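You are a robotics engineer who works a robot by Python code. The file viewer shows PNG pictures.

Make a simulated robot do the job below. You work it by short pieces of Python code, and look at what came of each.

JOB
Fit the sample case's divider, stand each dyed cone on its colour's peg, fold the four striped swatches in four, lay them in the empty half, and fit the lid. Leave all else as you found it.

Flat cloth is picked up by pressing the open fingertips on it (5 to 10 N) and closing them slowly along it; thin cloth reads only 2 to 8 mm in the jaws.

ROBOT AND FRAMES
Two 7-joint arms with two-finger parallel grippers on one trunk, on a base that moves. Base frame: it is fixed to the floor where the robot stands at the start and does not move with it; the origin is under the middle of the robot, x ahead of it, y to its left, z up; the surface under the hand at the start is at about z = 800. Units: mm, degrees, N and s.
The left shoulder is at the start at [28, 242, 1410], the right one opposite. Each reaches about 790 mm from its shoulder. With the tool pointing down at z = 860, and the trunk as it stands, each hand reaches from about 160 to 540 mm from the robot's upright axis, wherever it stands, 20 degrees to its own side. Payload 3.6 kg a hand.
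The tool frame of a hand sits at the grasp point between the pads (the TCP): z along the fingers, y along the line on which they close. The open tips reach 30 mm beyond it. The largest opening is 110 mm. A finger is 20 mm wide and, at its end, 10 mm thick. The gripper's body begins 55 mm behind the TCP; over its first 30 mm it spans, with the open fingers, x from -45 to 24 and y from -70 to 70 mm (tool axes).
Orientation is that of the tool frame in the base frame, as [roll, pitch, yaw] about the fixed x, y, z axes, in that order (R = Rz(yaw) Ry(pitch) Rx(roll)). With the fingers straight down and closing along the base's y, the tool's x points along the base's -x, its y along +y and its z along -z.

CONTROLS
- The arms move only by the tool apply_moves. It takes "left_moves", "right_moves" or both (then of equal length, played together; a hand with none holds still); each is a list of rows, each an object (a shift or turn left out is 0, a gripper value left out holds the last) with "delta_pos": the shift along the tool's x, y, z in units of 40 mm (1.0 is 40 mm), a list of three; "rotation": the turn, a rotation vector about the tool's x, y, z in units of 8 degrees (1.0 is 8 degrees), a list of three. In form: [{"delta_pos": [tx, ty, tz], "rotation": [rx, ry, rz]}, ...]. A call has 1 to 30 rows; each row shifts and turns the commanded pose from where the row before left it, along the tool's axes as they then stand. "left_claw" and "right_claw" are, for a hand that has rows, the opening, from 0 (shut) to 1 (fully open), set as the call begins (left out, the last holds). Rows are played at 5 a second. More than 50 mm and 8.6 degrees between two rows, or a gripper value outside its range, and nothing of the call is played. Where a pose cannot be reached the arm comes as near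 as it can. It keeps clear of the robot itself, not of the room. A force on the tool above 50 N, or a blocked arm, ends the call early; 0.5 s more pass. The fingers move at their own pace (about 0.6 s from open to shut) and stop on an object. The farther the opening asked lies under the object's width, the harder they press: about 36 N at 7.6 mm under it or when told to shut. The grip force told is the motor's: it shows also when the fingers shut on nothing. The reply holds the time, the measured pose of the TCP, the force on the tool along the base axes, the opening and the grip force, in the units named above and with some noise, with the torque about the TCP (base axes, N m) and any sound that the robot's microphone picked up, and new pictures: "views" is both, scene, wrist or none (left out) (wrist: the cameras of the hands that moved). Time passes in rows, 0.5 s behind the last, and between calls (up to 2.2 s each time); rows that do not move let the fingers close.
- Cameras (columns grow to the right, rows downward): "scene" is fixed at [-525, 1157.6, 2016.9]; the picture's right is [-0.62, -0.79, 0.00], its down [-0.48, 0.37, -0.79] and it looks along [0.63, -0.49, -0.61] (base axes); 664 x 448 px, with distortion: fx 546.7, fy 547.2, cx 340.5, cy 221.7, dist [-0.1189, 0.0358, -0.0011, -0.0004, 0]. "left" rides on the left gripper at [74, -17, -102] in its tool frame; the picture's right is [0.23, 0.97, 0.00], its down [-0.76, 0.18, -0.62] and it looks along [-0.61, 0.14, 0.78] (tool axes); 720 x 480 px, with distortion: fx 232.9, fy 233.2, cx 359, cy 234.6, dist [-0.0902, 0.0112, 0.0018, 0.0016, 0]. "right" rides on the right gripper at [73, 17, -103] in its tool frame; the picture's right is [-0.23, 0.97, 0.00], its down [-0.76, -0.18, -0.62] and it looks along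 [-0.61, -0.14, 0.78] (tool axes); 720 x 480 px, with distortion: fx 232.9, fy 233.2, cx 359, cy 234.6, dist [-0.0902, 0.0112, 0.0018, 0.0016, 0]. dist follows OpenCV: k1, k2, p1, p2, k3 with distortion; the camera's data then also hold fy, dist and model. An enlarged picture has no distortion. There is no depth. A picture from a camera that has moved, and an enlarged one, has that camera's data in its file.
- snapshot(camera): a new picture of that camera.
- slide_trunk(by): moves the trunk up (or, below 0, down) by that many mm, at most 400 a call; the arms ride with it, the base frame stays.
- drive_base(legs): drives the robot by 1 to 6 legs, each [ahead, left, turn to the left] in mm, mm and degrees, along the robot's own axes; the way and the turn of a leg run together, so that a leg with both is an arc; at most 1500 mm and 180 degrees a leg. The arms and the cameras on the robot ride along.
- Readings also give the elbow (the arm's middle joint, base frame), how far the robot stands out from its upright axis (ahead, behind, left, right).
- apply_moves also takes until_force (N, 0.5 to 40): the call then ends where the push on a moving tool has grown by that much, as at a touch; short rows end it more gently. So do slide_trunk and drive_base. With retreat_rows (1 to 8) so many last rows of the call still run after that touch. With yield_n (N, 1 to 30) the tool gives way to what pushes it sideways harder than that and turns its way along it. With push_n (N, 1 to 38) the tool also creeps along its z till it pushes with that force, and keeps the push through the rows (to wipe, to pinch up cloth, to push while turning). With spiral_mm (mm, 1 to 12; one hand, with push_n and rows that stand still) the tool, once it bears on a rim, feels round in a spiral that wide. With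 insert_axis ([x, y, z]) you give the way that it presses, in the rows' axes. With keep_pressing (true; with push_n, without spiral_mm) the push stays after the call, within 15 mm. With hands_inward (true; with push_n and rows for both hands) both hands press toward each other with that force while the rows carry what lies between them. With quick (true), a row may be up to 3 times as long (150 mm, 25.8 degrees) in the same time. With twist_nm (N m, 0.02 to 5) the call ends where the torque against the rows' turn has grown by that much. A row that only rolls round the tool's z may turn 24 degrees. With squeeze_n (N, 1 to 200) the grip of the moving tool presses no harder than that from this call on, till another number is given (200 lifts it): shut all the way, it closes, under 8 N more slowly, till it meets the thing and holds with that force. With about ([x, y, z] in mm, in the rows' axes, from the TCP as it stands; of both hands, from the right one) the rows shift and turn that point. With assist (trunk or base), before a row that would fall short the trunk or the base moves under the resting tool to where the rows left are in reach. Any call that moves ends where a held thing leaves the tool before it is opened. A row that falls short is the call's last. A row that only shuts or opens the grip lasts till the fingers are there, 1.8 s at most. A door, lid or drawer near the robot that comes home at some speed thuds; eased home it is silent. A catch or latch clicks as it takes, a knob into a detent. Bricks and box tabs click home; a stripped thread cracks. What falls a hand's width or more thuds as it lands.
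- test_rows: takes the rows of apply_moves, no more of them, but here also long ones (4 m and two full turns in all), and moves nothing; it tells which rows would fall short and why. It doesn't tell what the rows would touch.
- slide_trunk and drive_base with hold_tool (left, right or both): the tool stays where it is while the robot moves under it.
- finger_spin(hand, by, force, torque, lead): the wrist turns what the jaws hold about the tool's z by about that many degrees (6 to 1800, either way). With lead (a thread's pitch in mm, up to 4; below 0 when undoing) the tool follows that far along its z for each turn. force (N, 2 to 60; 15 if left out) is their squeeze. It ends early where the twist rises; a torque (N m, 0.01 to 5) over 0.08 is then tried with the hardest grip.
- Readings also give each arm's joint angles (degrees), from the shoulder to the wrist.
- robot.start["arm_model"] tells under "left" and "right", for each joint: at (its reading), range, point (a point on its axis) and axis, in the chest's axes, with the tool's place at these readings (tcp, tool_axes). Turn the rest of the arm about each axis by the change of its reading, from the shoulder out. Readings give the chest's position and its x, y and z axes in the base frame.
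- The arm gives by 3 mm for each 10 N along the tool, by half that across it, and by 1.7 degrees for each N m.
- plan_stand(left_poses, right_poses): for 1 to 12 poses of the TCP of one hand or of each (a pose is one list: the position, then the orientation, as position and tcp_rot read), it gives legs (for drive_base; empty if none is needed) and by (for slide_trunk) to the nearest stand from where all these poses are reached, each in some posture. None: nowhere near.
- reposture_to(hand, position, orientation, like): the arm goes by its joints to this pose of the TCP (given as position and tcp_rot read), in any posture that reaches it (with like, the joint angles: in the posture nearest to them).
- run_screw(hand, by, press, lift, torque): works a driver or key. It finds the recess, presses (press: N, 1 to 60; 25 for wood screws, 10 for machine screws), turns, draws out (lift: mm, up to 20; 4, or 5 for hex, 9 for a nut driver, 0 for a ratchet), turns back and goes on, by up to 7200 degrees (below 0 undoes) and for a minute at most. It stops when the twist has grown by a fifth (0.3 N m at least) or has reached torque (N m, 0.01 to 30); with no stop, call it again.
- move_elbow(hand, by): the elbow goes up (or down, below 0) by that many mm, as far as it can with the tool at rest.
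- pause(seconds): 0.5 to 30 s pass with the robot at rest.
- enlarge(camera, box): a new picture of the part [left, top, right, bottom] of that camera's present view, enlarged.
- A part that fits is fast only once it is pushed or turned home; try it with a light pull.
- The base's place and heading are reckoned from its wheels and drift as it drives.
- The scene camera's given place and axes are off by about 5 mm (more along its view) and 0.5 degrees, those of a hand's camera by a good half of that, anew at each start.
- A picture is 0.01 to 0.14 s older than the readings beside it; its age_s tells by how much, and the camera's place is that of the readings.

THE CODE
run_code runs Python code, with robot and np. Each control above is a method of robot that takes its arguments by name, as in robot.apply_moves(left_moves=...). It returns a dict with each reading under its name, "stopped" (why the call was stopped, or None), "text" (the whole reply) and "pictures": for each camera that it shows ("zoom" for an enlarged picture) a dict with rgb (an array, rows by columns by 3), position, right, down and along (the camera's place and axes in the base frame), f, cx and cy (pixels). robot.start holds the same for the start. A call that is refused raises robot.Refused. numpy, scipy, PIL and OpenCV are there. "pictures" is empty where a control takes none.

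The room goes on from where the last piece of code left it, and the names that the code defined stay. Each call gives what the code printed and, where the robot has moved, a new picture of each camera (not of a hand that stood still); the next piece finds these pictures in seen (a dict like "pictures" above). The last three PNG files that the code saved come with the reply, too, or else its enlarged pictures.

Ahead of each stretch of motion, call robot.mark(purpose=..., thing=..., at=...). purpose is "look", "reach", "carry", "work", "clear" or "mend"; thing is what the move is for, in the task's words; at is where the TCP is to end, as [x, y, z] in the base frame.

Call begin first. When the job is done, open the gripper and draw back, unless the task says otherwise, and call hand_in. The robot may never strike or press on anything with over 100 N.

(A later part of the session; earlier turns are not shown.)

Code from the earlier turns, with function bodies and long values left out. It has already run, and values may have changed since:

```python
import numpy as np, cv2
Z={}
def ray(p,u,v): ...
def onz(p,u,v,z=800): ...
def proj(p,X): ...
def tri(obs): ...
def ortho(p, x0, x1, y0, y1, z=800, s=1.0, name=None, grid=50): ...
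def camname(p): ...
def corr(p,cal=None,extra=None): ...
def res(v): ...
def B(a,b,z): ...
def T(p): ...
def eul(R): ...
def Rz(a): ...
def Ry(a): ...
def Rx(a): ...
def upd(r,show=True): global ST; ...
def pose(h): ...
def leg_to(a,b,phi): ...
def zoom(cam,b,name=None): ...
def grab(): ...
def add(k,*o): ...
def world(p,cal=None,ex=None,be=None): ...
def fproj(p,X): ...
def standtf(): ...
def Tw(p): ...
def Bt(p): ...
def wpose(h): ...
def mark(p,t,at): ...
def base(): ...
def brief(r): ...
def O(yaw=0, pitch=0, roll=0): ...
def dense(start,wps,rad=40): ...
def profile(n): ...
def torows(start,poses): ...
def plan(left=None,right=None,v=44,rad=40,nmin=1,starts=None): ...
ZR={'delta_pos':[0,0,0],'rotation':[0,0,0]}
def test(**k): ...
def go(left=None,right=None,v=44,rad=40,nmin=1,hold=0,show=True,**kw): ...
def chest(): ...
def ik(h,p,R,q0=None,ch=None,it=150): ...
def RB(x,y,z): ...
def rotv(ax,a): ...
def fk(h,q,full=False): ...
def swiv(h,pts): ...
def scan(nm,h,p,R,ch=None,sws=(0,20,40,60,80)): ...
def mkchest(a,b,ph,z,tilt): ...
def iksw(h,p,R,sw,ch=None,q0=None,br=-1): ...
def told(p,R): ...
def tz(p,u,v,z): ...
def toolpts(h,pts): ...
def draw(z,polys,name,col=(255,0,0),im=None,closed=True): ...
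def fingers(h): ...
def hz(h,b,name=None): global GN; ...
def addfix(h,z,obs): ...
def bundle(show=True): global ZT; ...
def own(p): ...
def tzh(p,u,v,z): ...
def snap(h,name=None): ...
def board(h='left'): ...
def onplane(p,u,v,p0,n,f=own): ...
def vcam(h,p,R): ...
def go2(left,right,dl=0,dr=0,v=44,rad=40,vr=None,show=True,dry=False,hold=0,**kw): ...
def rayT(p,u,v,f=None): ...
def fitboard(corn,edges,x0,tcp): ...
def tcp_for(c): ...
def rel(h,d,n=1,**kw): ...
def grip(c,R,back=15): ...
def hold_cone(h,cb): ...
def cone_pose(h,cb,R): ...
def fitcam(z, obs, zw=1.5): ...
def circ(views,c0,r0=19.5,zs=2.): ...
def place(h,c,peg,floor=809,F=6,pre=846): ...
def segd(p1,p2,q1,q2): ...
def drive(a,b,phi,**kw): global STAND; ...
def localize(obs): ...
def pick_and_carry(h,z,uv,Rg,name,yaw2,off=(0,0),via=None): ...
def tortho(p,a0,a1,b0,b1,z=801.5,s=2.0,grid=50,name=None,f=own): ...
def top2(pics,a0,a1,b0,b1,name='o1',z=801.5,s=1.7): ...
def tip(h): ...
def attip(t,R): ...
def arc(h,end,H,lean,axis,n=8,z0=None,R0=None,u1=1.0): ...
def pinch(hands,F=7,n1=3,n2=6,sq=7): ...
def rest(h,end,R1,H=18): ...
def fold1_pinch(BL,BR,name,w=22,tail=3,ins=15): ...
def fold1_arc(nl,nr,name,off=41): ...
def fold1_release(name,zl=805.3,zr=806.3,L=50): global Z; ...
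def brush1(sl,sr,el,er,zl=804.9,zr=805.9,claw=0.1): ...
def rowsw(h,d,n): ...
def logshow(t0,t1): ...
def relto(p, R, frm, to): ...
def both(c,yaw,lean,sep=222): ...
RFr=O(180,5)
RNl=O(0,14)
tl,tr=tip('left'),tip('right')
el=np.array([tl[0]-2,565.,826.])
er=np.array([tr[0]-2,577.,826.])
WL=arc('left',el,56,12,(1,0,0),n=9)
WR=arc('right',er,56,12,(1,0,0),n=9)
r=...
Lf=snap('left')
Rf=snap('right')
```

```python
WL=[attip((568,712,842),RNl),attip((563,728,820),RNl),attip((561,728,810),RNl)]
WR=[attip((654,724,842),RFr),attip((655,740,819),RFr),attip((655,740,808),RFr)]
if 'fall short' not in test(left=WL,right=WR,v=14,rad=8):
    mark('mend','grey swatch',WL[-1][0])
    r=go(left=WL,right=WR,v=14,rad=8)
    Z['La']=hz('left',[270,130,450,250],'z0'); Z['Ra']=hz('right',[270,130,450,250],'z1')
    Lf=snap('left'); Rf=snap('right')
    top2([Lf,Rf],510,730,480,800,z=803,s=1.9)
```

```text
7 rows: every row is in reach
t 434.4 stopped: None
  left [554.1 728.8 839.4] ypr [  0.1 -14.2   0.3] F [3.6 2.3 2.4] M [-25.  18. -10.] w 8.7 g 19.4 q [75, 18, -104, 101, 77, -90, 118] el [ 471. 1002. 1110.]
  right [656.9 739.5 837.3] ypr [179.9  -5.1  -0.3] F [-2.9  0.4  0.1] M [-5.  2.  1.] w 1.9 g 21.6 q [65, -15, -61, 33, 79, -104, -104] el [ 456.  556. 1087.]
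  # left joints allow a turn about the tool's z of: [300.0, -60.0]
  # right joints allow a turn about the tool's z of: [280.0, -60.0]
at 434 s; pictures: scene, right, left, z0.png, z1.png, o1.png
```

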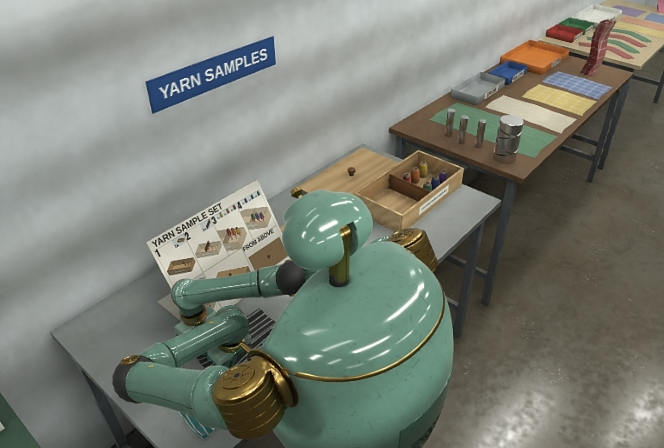

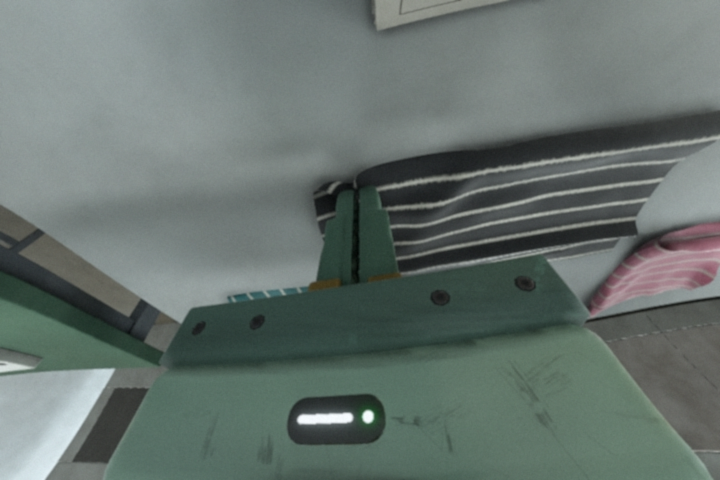

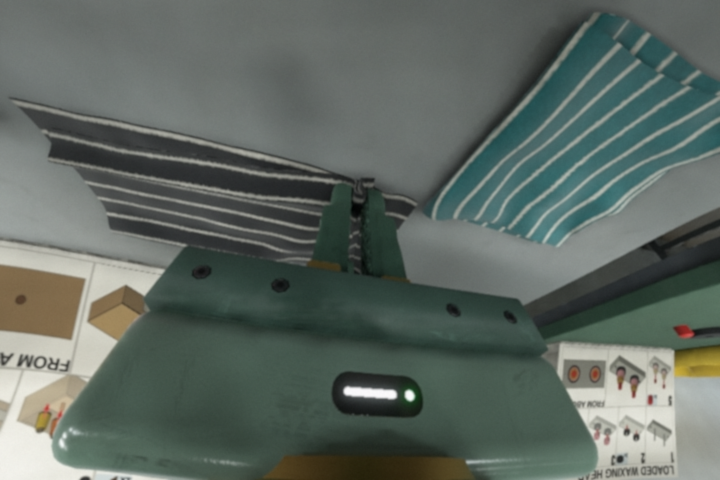

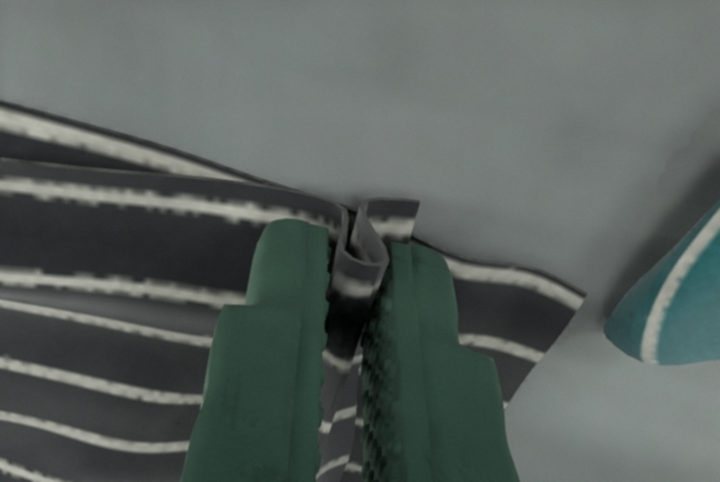

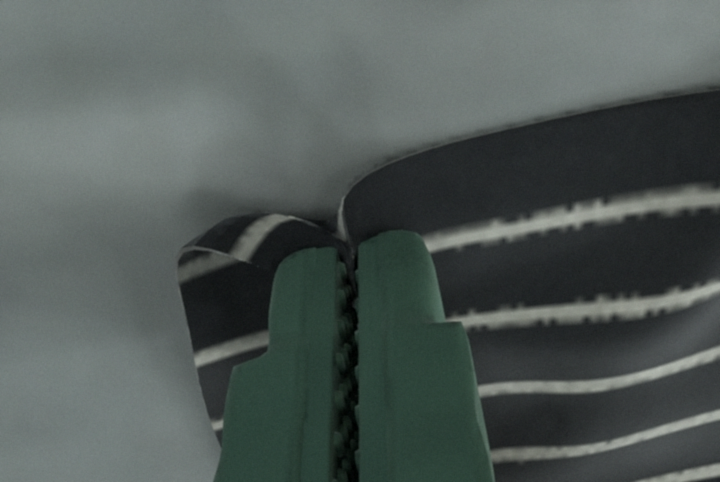

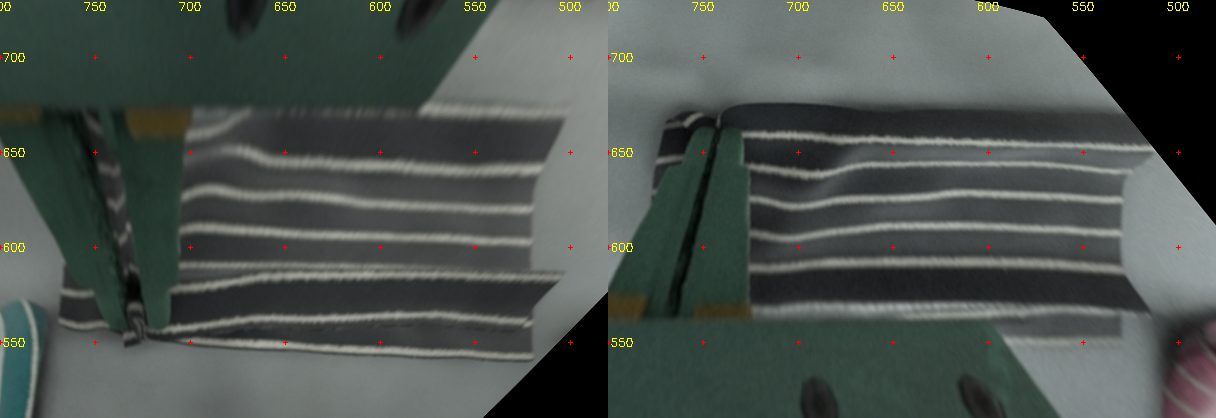

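```python
r=upd(robot.apply_moves(left_moves=[ZR]*4,right_moves=[ZR]*4,push_n=5))
print(tip('left'),tip('right'))
Lm=rowsw('left',[0,16,0],1)+[ZR]+rowsw('left',[-6,0,0],1); Rm=rowsw('right',[0,17,0],1)+[ZR]*2
r=upd(robot.apply_moves(left_moves=Lm,right_moves=Rm,left_claw=42/110,right_claw=38/110,squeeze_n=200))
Z['La']=hz('left',[270,130,450,250],'z0'); Z['Ra']=hz('right',[270,130,450,250],'z1')
Lf=snap('left'); Rf=snap('right')
top2([Lf,Rf],510,730,490,810,z=803,s=1.9)
```

```text
t 435.5 stopped: None
  left [554.4 728.7 836.9] ypr [  0.1 -14.2   0.3] F [3.4 2.6 2.4] M [-27.  15. -11.] w 8.7 g 19.7 q [74, 17, -104, 100, 77, -90, 118] el [ 470. 1001. 1108.]
  right [657.2 740.1 835.1] ypr [179.9  -5.   -0.3] F [-4.  -0.8  5. ] M [-3. -3.  0.] w 1.9 g 21.6 q [65, -16, -61, 31, 79, -102, -105] el [ 456.  560. 1089.]
  # left joints allow a turn about the tool's z of: [300.0, -60.0]
  # right joints allow a turn about the tool's z of: [280.0, -60.0]
[561.8 728.9 807.8] [654.6 740.2 805.2]
t 436.6 stopped: None
  left [548.7 744.5 836.8] ypr [  0.1 -14.2   0.3] F [0.9 2.2 2.4] M [-22.  22. -10.] w 41.6 g 0.0 q [74, 20, -104, 104, 76, -90, 118] el [ 467. 1018. 1109.]
  right [657.9 757.  834.9] ypr [180.   -5.2  -0.3] F [-1.   0.5  4.2] M [ 8. -6.  2.] w 38.0 g 0.4 q [72, -24, -78, 13, 94, -92, -114] el [ 449.  602. 1120.]
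  # left joints allow a turn about the tool's z of: [300.0, -60.0]
  # right joints allow a turn about the tool's z of: [280.0, -50.0]
at 437 s; pictures: scene, right, left, z0.png, z1.png, o1.png
```

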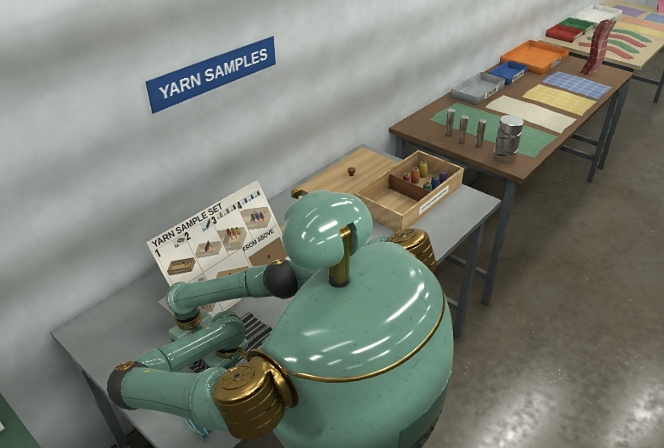

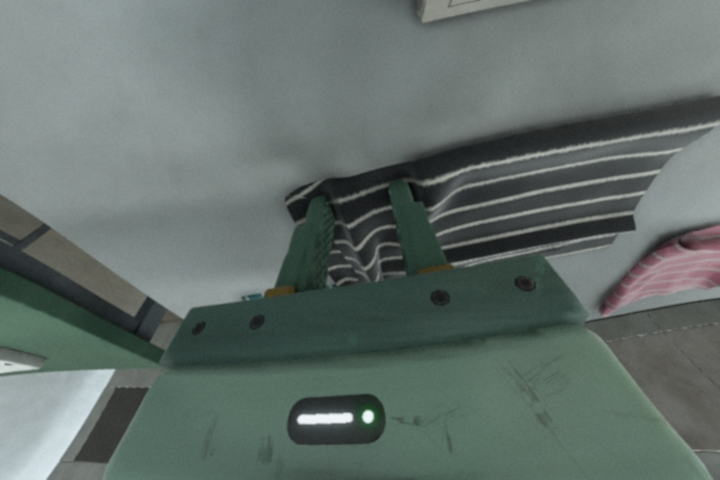

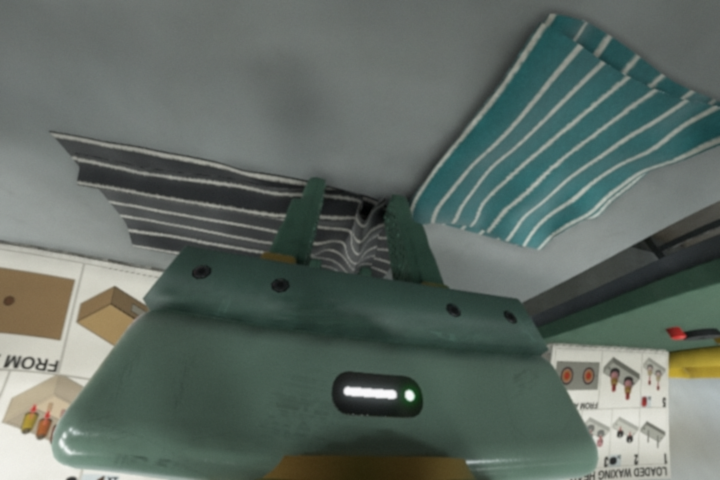

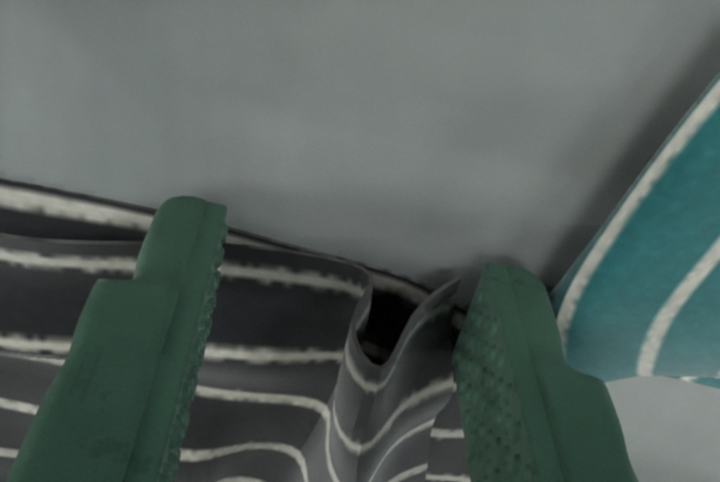

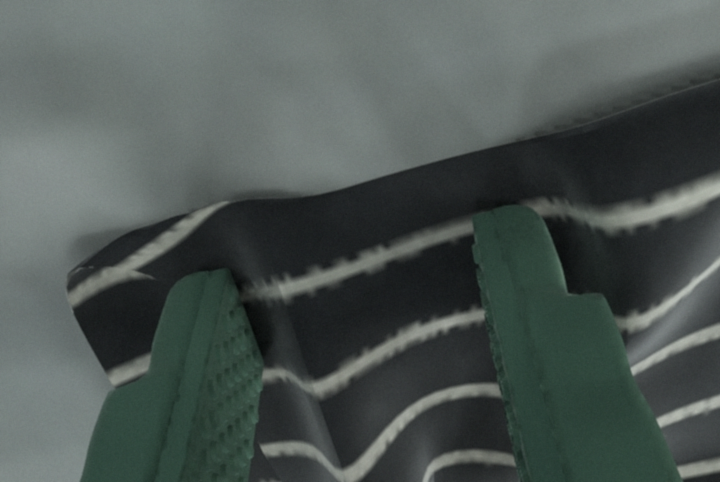

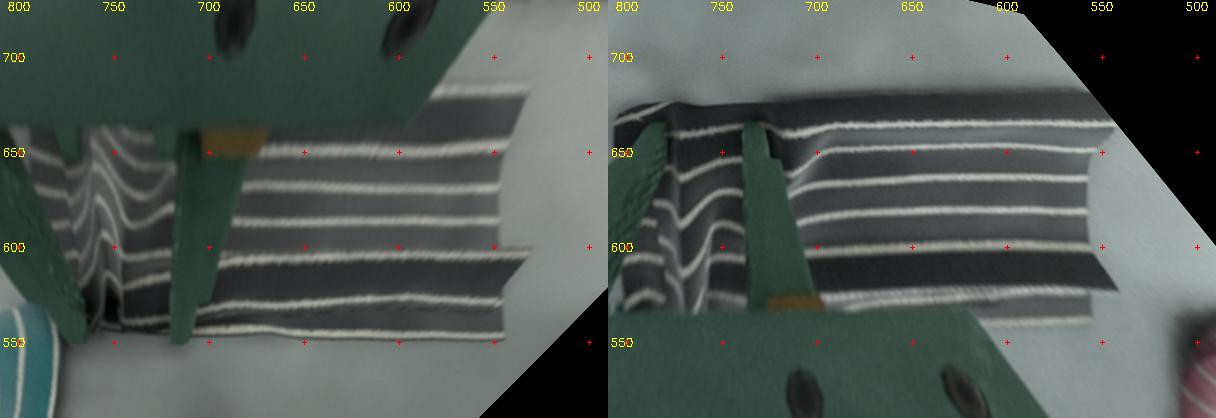

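```python
WL=[attip((556,744,830),RNl),attip((556,738,842),RNl)]
if 'fall short' not in test(left=WL,v=14,rad=5):
    mark('mend','grey swatch',WL[-1][0])
    r=go(left=WL,v=14,rad=5)
    Z['La']=hz('left',[280,120,490,260],'z0'); Lf=snap('left'); Rf=snap('right')
    top2([Lf,Rf],520,700,680,850,z=803,s=3.2)
```

```text
3 rows: every row is in reach
t 437.6 stopped: None
  left [548.7 737.9 871.4] ypr [ -0.4 -13.9  -0.1] F [1.  2.2 2. ] M [-23.  22. -11.] w 41.6 g 0.1 q [78, 20, -102, 107, 81, -93, 120] el [ 475. 1017. 1128.]
  right [657.8 757.1 834.9] ypr [180.   -5.2  -0.3] F [-0.6  0.2  4.7] M [ 5. -6.  1.] w 37.8 g 0.1 q [72, -24, -78, 13, 94, -92, -114] el [ 449.  602. 1120.]
  # left joints allow a turn about the tool's z of: [180.0, -50.0]
at 438 s; pictures: scene, left, z0.png, o1.png
```

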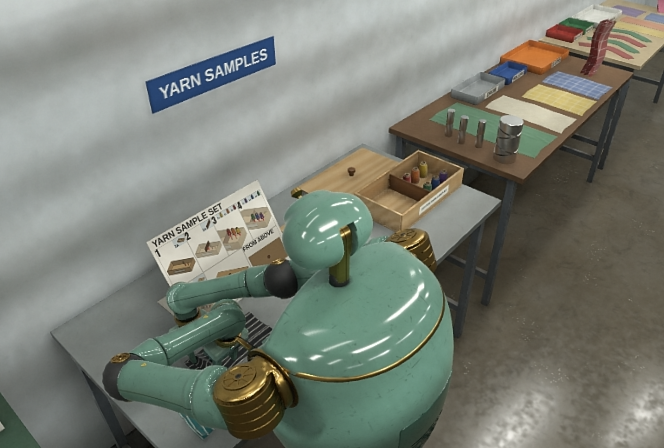

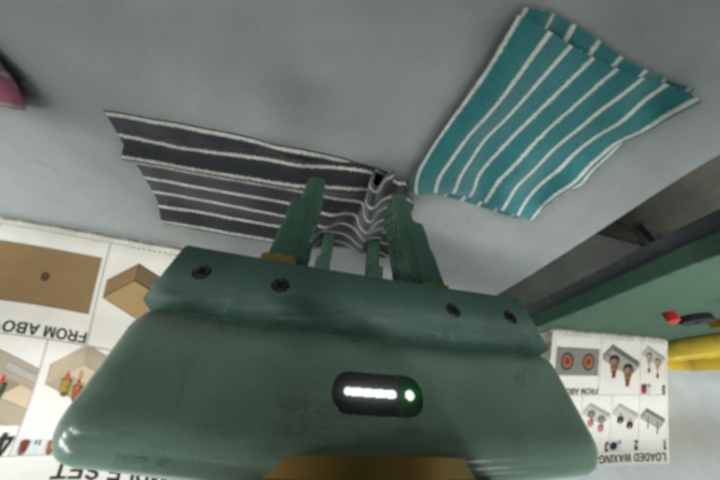

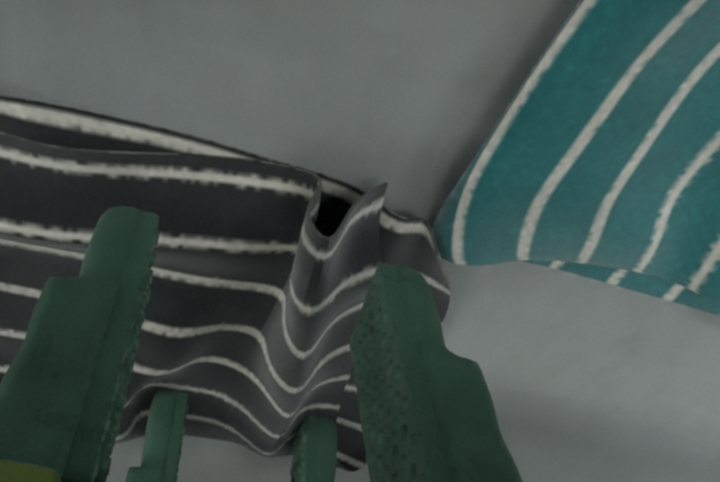

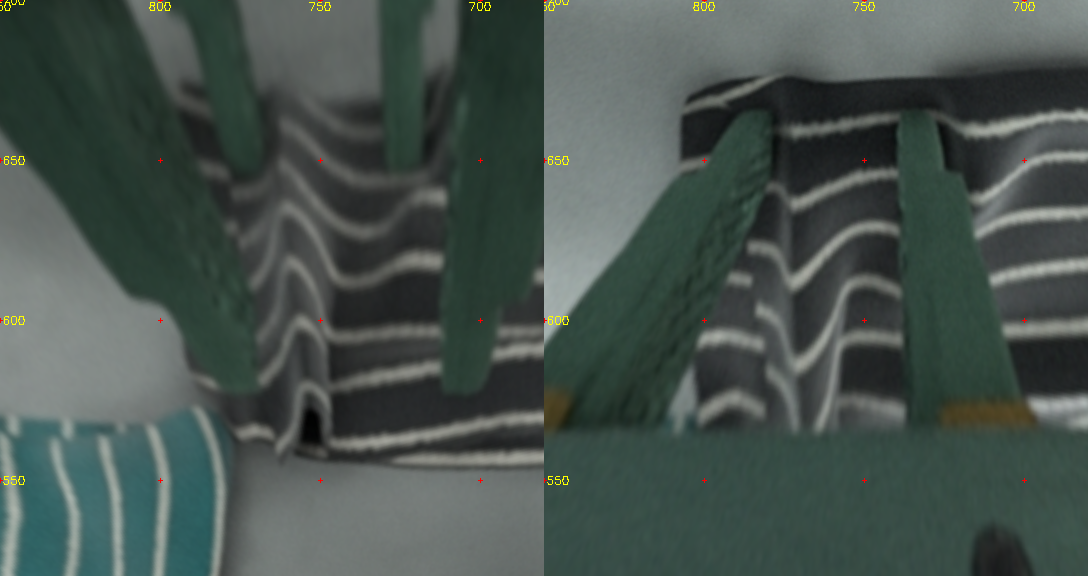

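```python
mark('mend','grey swatch',wpose('right')[0]+[0,-28,0])
r=upd(robot.apply_moves(right_moves=rowsw('right',[0,-28,0],4)+rowsw('right',[0,0,26],2)))
Z['La']=hz('left',[250,120,460,260],'z0'); Z['Ra']=hz('right',[250,120,460,260],'z1'); Lf=snap('left'); Rf=snap('right')
top2([Lf,Rf],520,710,490,810,z=803,s=1.9)
```

```text
t 439.2 stopped: None
  left [549.  737.9 871. ] ypr [ -0.3 -13.8  -0.1] F [1.  2.4 2.2] M [-26.  23. -11.] w 41.6 g 0.1 q [78, 20, -102, 107, 81, -93, 120] el [ 474. 1017. 1129.]
  right [657.1 728.5 859. ] ypr [179.9  -5.3  -0.1] F [-0.5  0.1 -0.4] M [-1. -5. -1.] w 37.8 g 0.1 q [70, -8, -76, 42, 96, -104, -98] el [ 475.  525. 1101.]
  # right joints allow a turn about the tool's z of: [270.0, -70.0]
at 439 s; pictures: scene, right, z0.png, z1.png, o1.png
```

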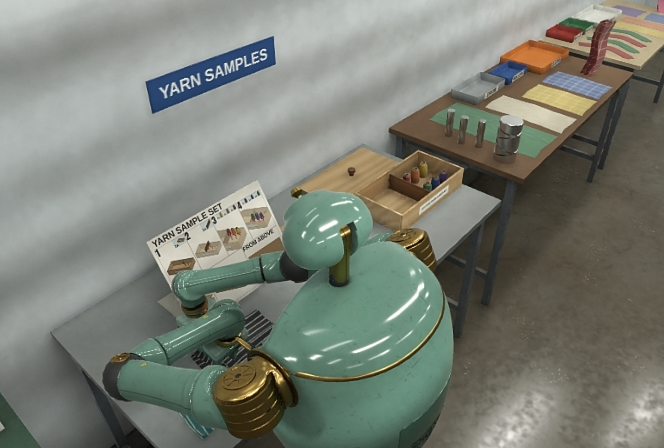

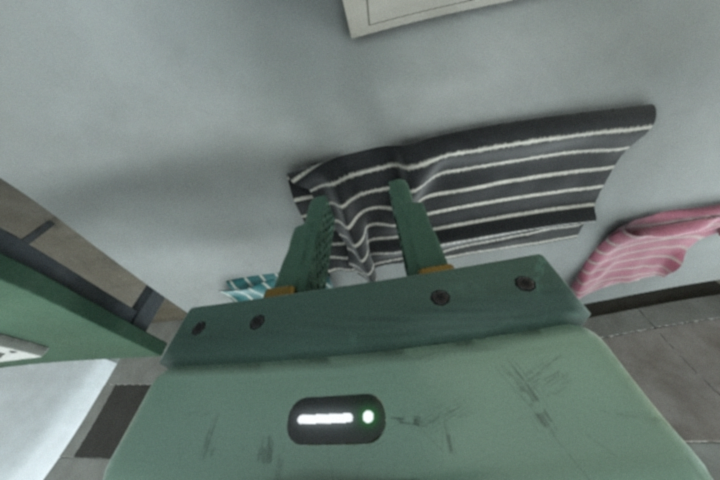

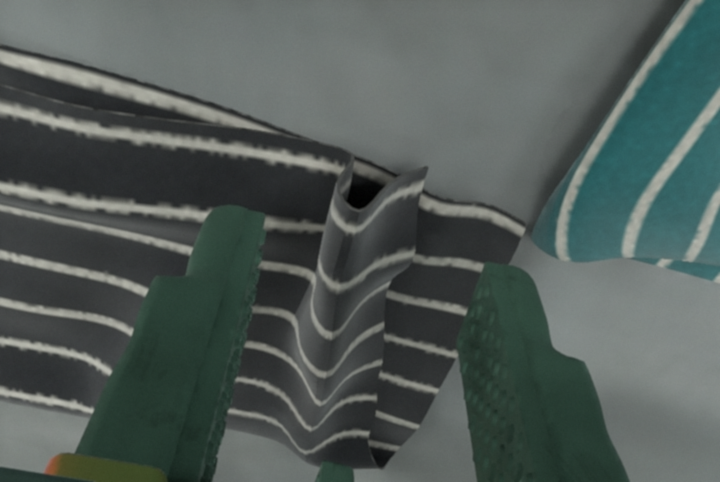

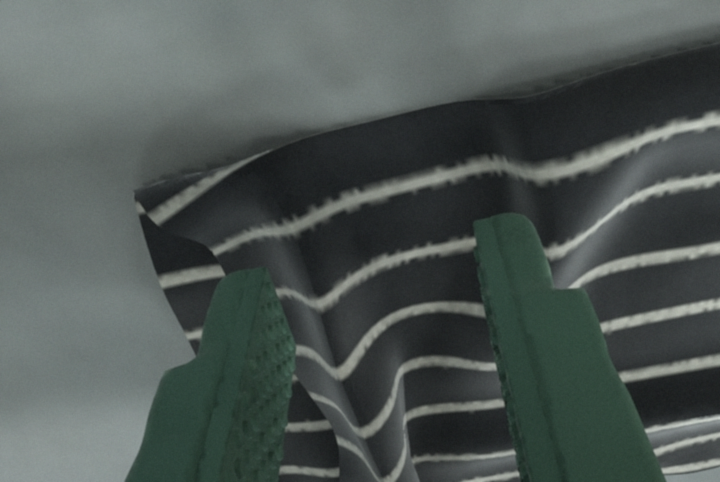

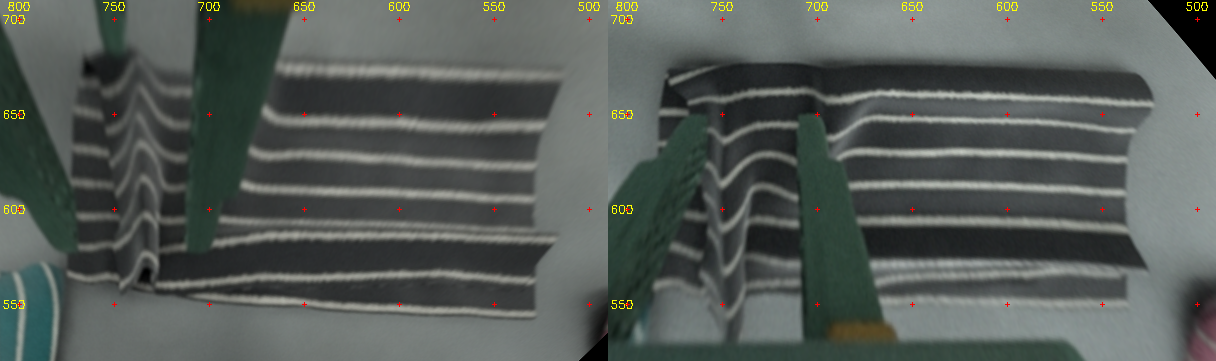

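```python
WR=[attip((659,746,822),RFr),attip((659,748,807.5),RFr)]; WL=[attip((574,739,824),RNl),attip((576,739,808),RNl)]
if 'fall short' not in test(left=WL,right=WR,v=10,rad=5):
    mark('mend','grey swatch',WR[-1][0])
    r=go(left=WL,right=WR,v=10,rad=5,left_claw=46/110,right_claw=46/110,squeeze_n=200,show=False)
    mark('work','grey swatch',WR[-1][0]-[0,0,3])
    r=pinch(['left','right'],F=9.5,n1=5,n2=8)
    Z['La']=hz('left',[270,130,450,250],'z0'); Z['Ra']=hz('right',[270,130,450,250],'z1')
    Lf=snap('left'); Rf=snap('right')
    top2([Lf,Rf],510,730,490,810,z=803,s=1.9)
```

```text
6 rows: every row is in reach
t 446.6 stopped: None
  left [569.9 738.2 834.3] ypr [  0.1 -14.   -0.4] F [ 0.6  1.6 10.2] M [-38.  22. -11.] w 11.4 g 7.9 q [74, 19, -102, 98, 76, -87, 113] el [ 468. 1009. 1106.]
  right [661.1 749.6 834.4] ypr [-179.7   -4.6   -0.2] F [0.7 0.7 9.5] M [ -4. -12.   1.] w 3.0 g 8.4 q [71, -20, -75, 19, 91, -94, -112] el [ 454.  586. 1113.]
  # left joints allow a turn about the tool's z of: [290.0, -60.0]
  # right joints allow a turn about the tool's z of: [280.0, -60.0]
at 447 s; pictures: scene, right, left, z0.png, z1.png, o1.png
```

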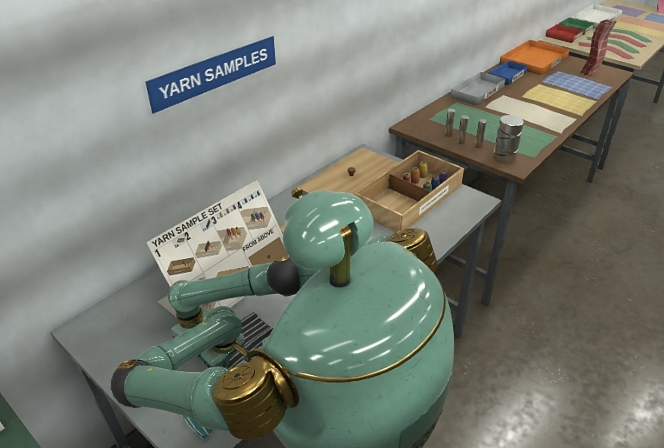

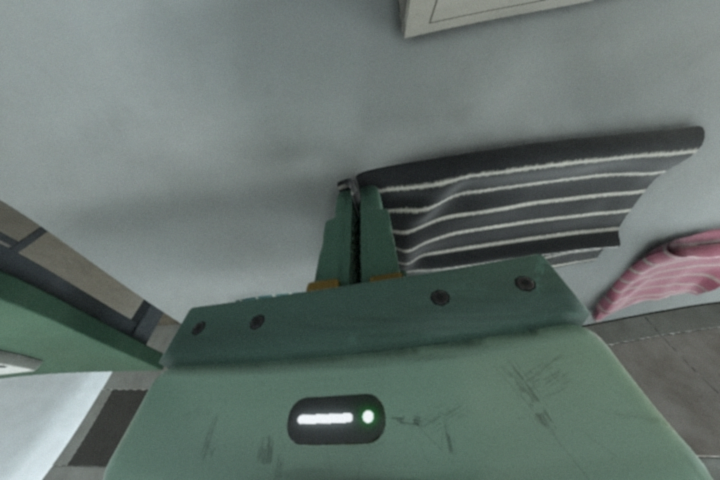

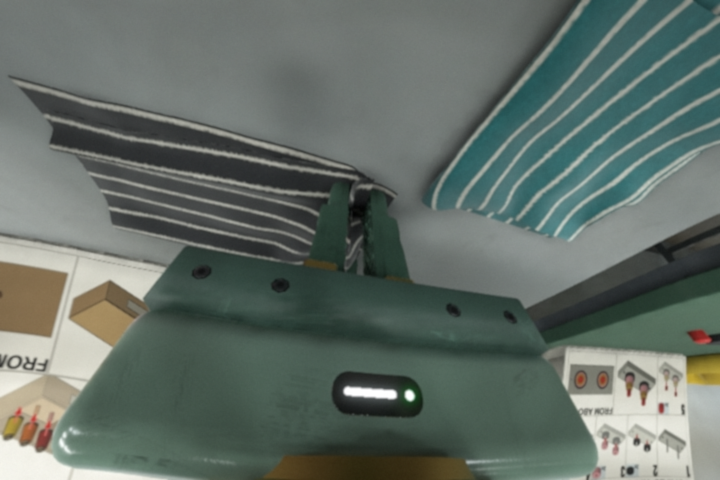

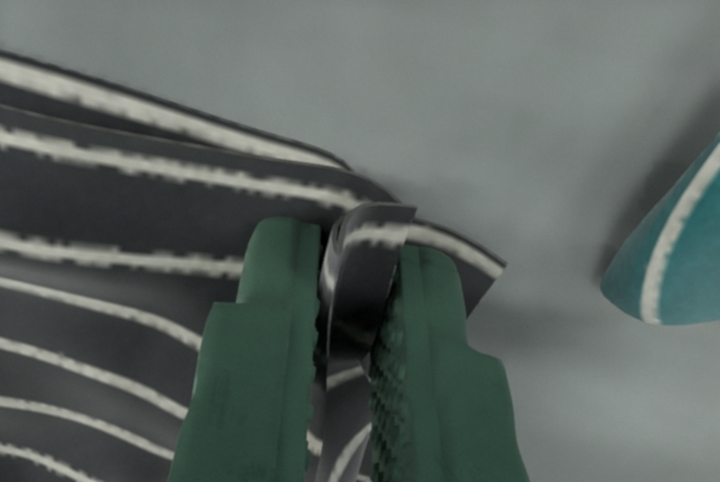

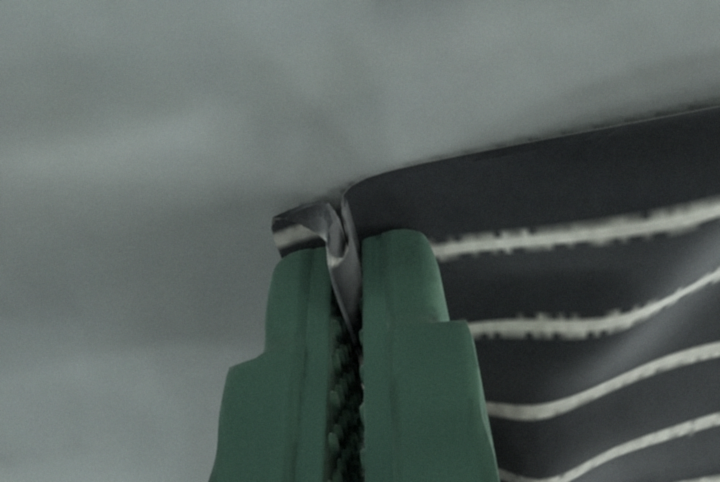

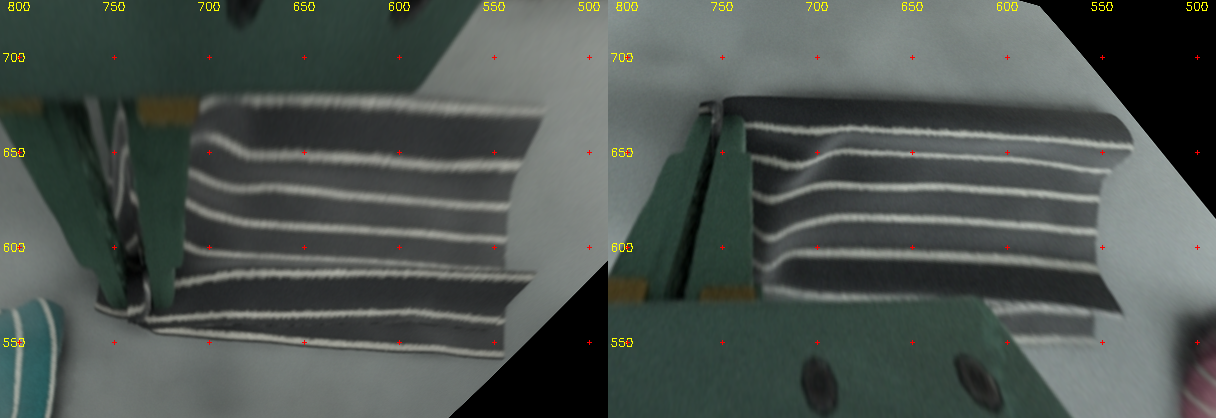

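```python
r=upd(robot.apply_moves(left_moves=[ZR]*2,right_moves=[ZR]*2,left_claw=0.0,right_claw=0.0,squeeze_n=200))
Z['La']=hz('left',[310,150,420,225],'z0')
```

```text
t 447.4 stopped: None
  left [569.6 738.6 834.4] ypr [ -0.  -14.4  -0.2] F [1.3 1.2 9.7] M [-33.  26. -12.] w 8.6 g 35.9 q [74, 19, -102, 98, 76, -87, 114] el [ 468. 1009. 1106.]
  right [661.4 749.6 834.5] ypr [-179.7   -4.8   -0.1] F [-0.6  1.5 10.2] M [-0. -6.  0.] w 2.7 g 35.6 q [71, -22, -75, 16, 91, -93, -113] el [ 452.  594. 1117.]
  # left joints allow a turn about the tool's z of: [290.0, -60.0]
  # right joints allow a turn about the tool's z of: [280.0, -60.0]
at 447 s; pictures: scene, z0.png
```

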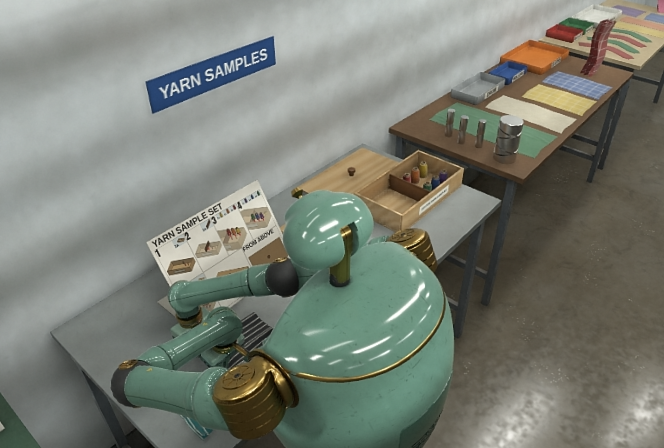

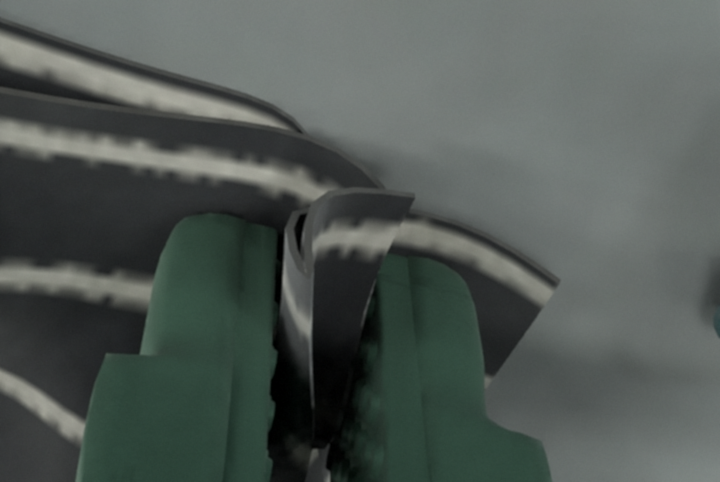

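```python
tl,tr=tip('left'),tip('right')
el=np.array([tl[0]-12,600.,826.]); er=np.array([tr[0]-11,611.,826.])
WL=arc('left',el,56,12,(1,0,0),n=9); WR=arc('right',er,56,12,(1,0,0),n=9)
WL.append(attip(el-[0,0,9],WL[-1][1])); WR.append(attip(er-[0,0,10],WR[-1][1]))
if 'fall short' not in test(left=WL,right=WR,v=22,rad=15):
    mark('work','grey swatch',WR[-1][0])
    r=go(left=WL[:3],right=WR[:3],v=18,rad=15)
    Z['La']=hz('left',[240,110,480,270],'z0'); Z['Ra']=hz('right',[250,110,490,270],'z1')
```

```text
12 rows: every row is in reach
t 448.9 stopped: None
  left [567.  702.7 884.9] ypr [ -0.7 -14.1   3.1] F [1.1 2.3 2.1] M [-24.  25.  -9.] w 2.7 g 16.2 q [80, 12, -101, 98, 87, -98, 121] el [ 486.  972. 1137.]
  right [657.8 711.8 883.9] ypr [-179.9   -5.    -2.8] F [-0.5  0.1 -0.2] M [-1. -5. -1.] w 2.7 g 36.4 q [70, -2, -72, 54, 98, -108, -93] el [ 481.  488. 1098.]
  # left joints allow a turn about the tool's z of: [290.0, -50.0]
  # right joints allow a turn about the tool's z of: [270.0, -80.0]
at 449 s; pictures: scene, right, left, z0.png, z1.png
```

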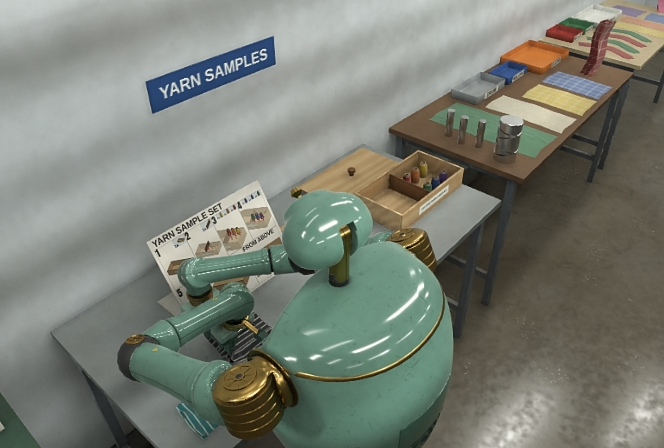

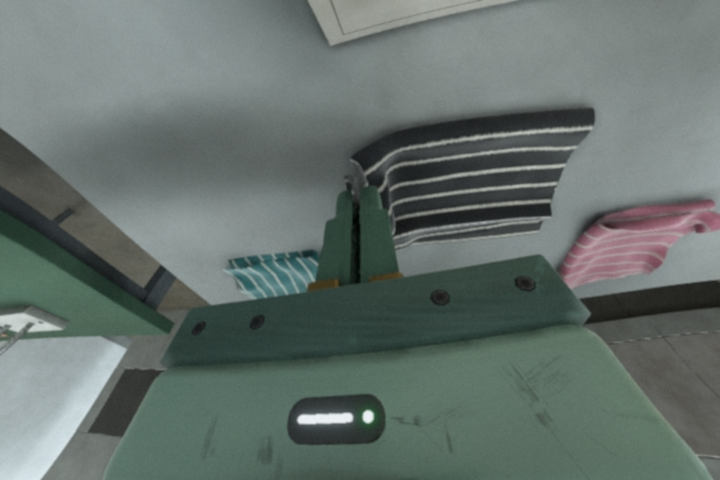

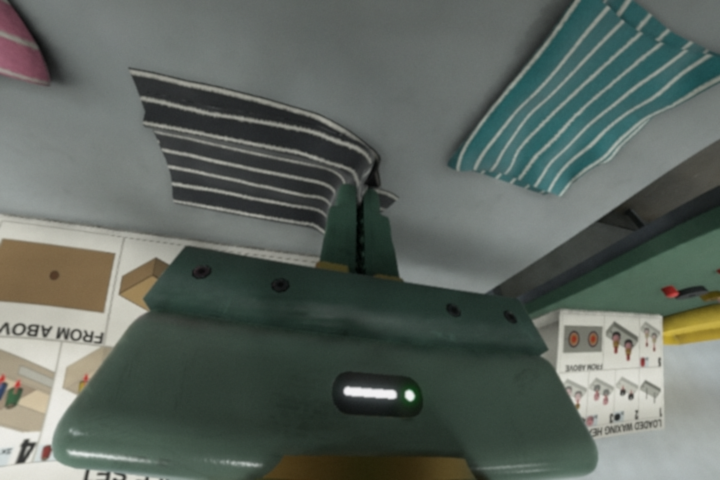

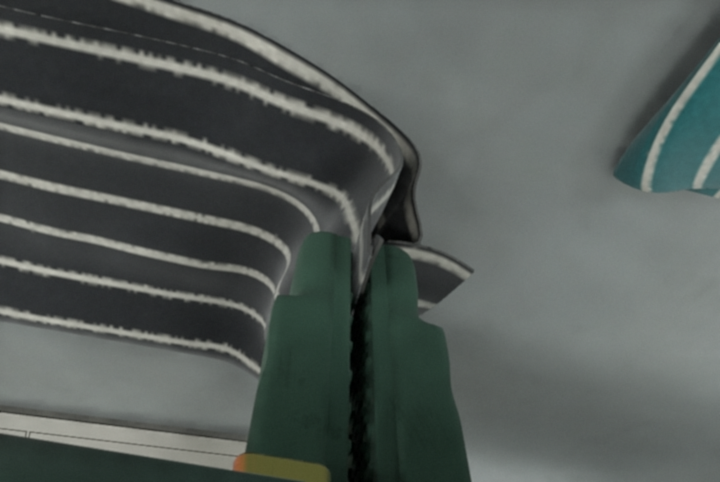

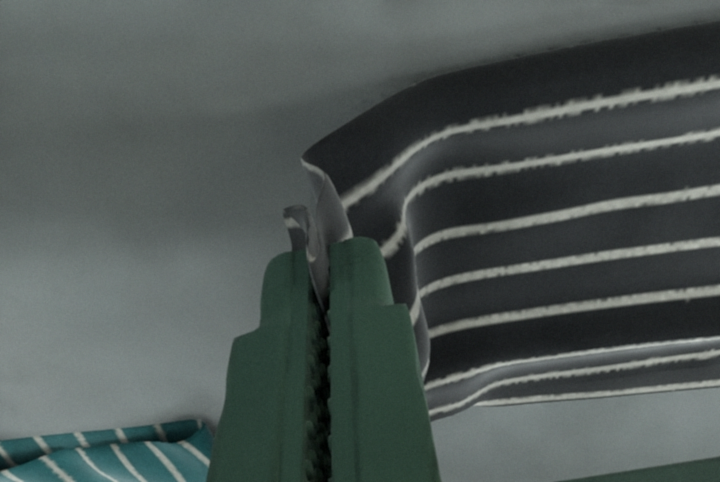

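```python
r=go(left=WL[3:],right=WR[3:],v=20,rad=15)
Z['La']=hz('left',[230,110,470,270],'z0'); Z['Ra']=hz('right',[250,110,490,270],'z1')
Lf=snap('left'); Rf=snap('right')
top2([Lf,Rf],510,710,510,710,z=804,s=2.6)
```

```text
t 451.3 stopped: None
  left [558.2 594.2 845.2] ypr [ -2.8 -14.   11.9] F [1.8 2.4 2.6] M [-30.  26.  -6.] w 2.7 g 15.7 q [75, -15, -106, 67, 91, -102, 119] el [ 464.  829. 1115.]
  right [651.  605.7 845.3] ypr [-178.6   -4.6  -12.4] F [-1.   0.   0.1] M [-2. -3. -1.] w 2.7 g 36.4 q [59, 19, -65, 72, 96, -100, -105] el [ 450.  375. 1056.]
  # left joints allow a turn about the tool's z of: [290.0, -50.0]
  # right joints allow a turn about the tool's z of: [280.0, -60.0]
at 451 s; pictures: scene, right, left, z0.png, z1.png, o1.png
```

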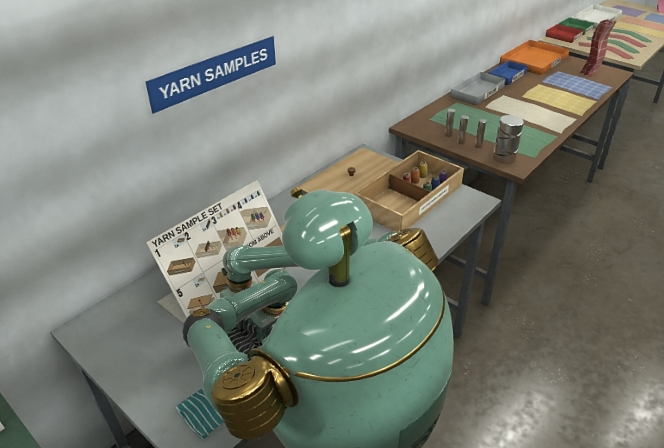

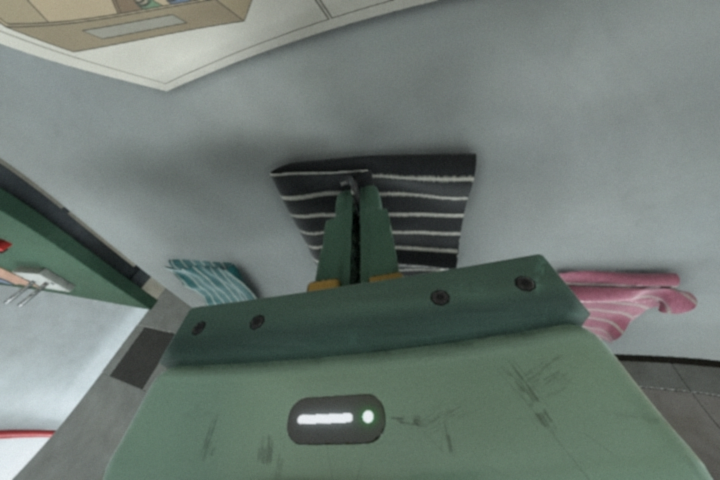

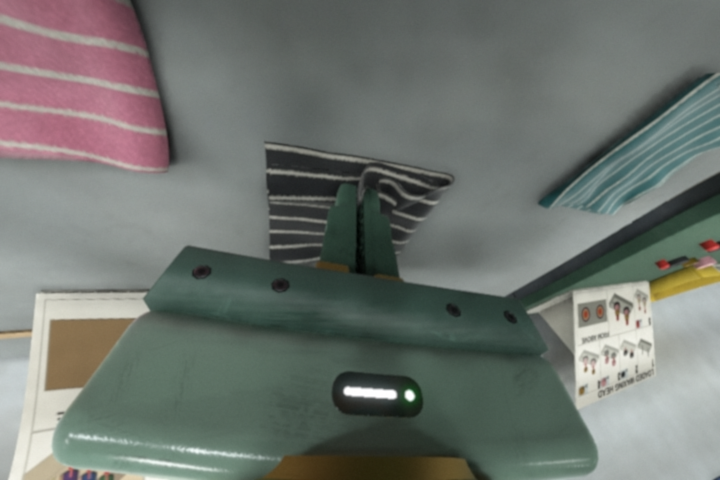

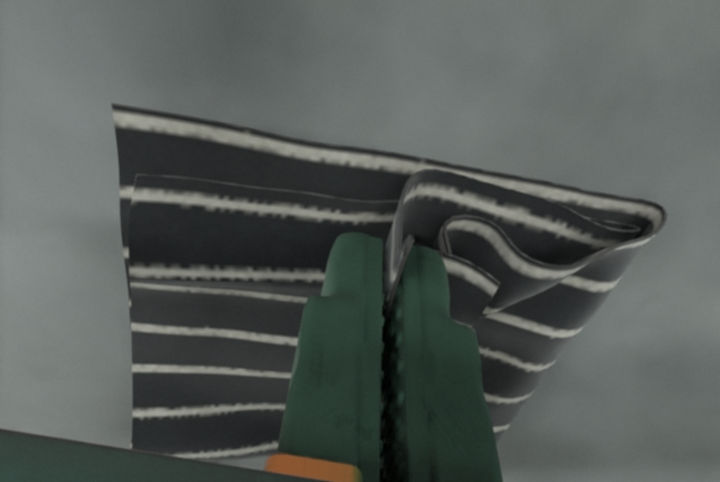

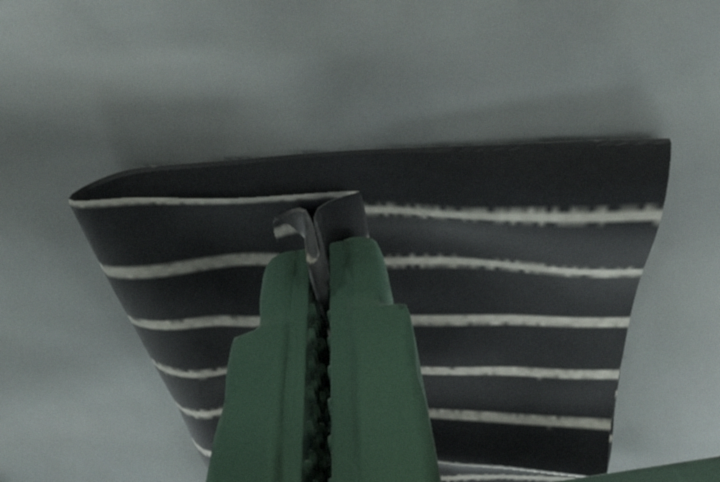

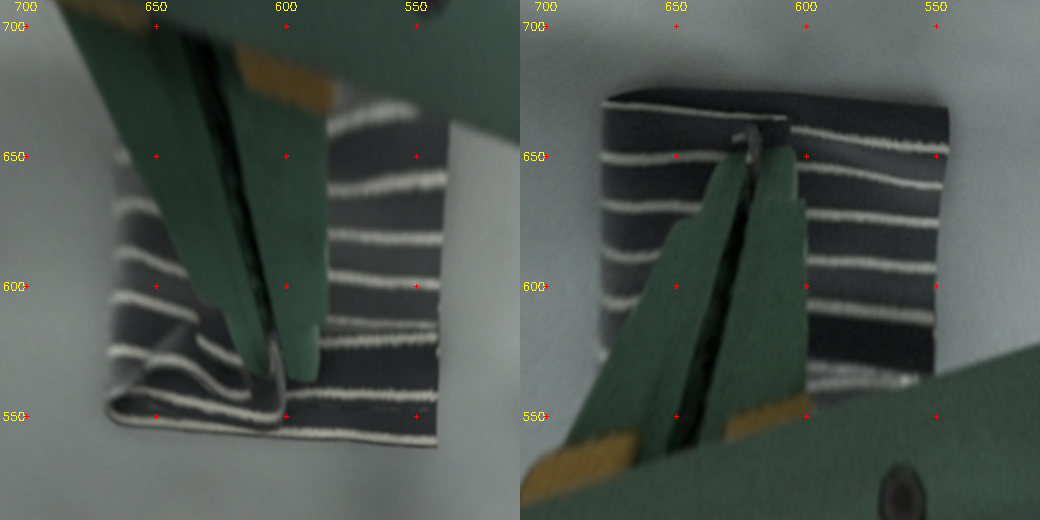

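```python
tl,tr=tip('left'),tip('right'); print(tl,tr)
Rl,Rr=wpose('left')[1],wpose('right')[1]
mark('work','grey swatch hem',[570,625,870])
r=upd(robot.apply_moves(left_moves=[ZR]*2,right_moves=[ZR]*2,left_claw=0.2,right_claw=0.2,squeeze_n=200),False)
WL=[attip(tl+[0,-5,20],Rl),attip((568,622,843),O(0,6))]; WR=[attip(tr+[0,-5,20],Rr),attip((646,632,843),O(180,18))]
if 'fall short' not in test(left=WL,right=WR,v=14,rad=8):
    r=go(left=WL,right=WR,v=14,rad=8)
    Z['La']=hz('left',[230,90,470,250],'z0'); Z['Ra']=hz('right',[250,90,490,250],'z1')
    Lf=snap('left'); Rf=snap('right')
    top2([Lf,Rf],510,710,510,710,z=806,s=2.6)
```

```text
[565.6 600.  816.7] [648.5 612.1 816.1]
11 rows: every row is in reach
t 455.3 stopped: None
  left [564.5 622.6 873.1] ypr [-0.2 -6.3  0.3] F [1.1 2.1 2.4] M [-22.  21.  -5.] w 21.7 g 0.0 q [76, -1, -97, 80, 94, -96, 113] el [ 482.  898. 1120.]
  right [655.  631.5 872.1] ypr [-179.7  -17.9   -0.2] F [-0.4  0.3  0. ] M [-2. -5.  2.] w 21.7 g 0.0 q [70, 4, -71, 47, 112, -120, -97] el [ 484.  461. 1099.]
  # left joints allow a turn about the tool's z of: [280.0, -60.0]
  # right joints allow a turn about the tool's z of: [290.0, -70.0]
at 455 s; pictures: scene, right, left, z0.png, z1.png, o1.png
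```

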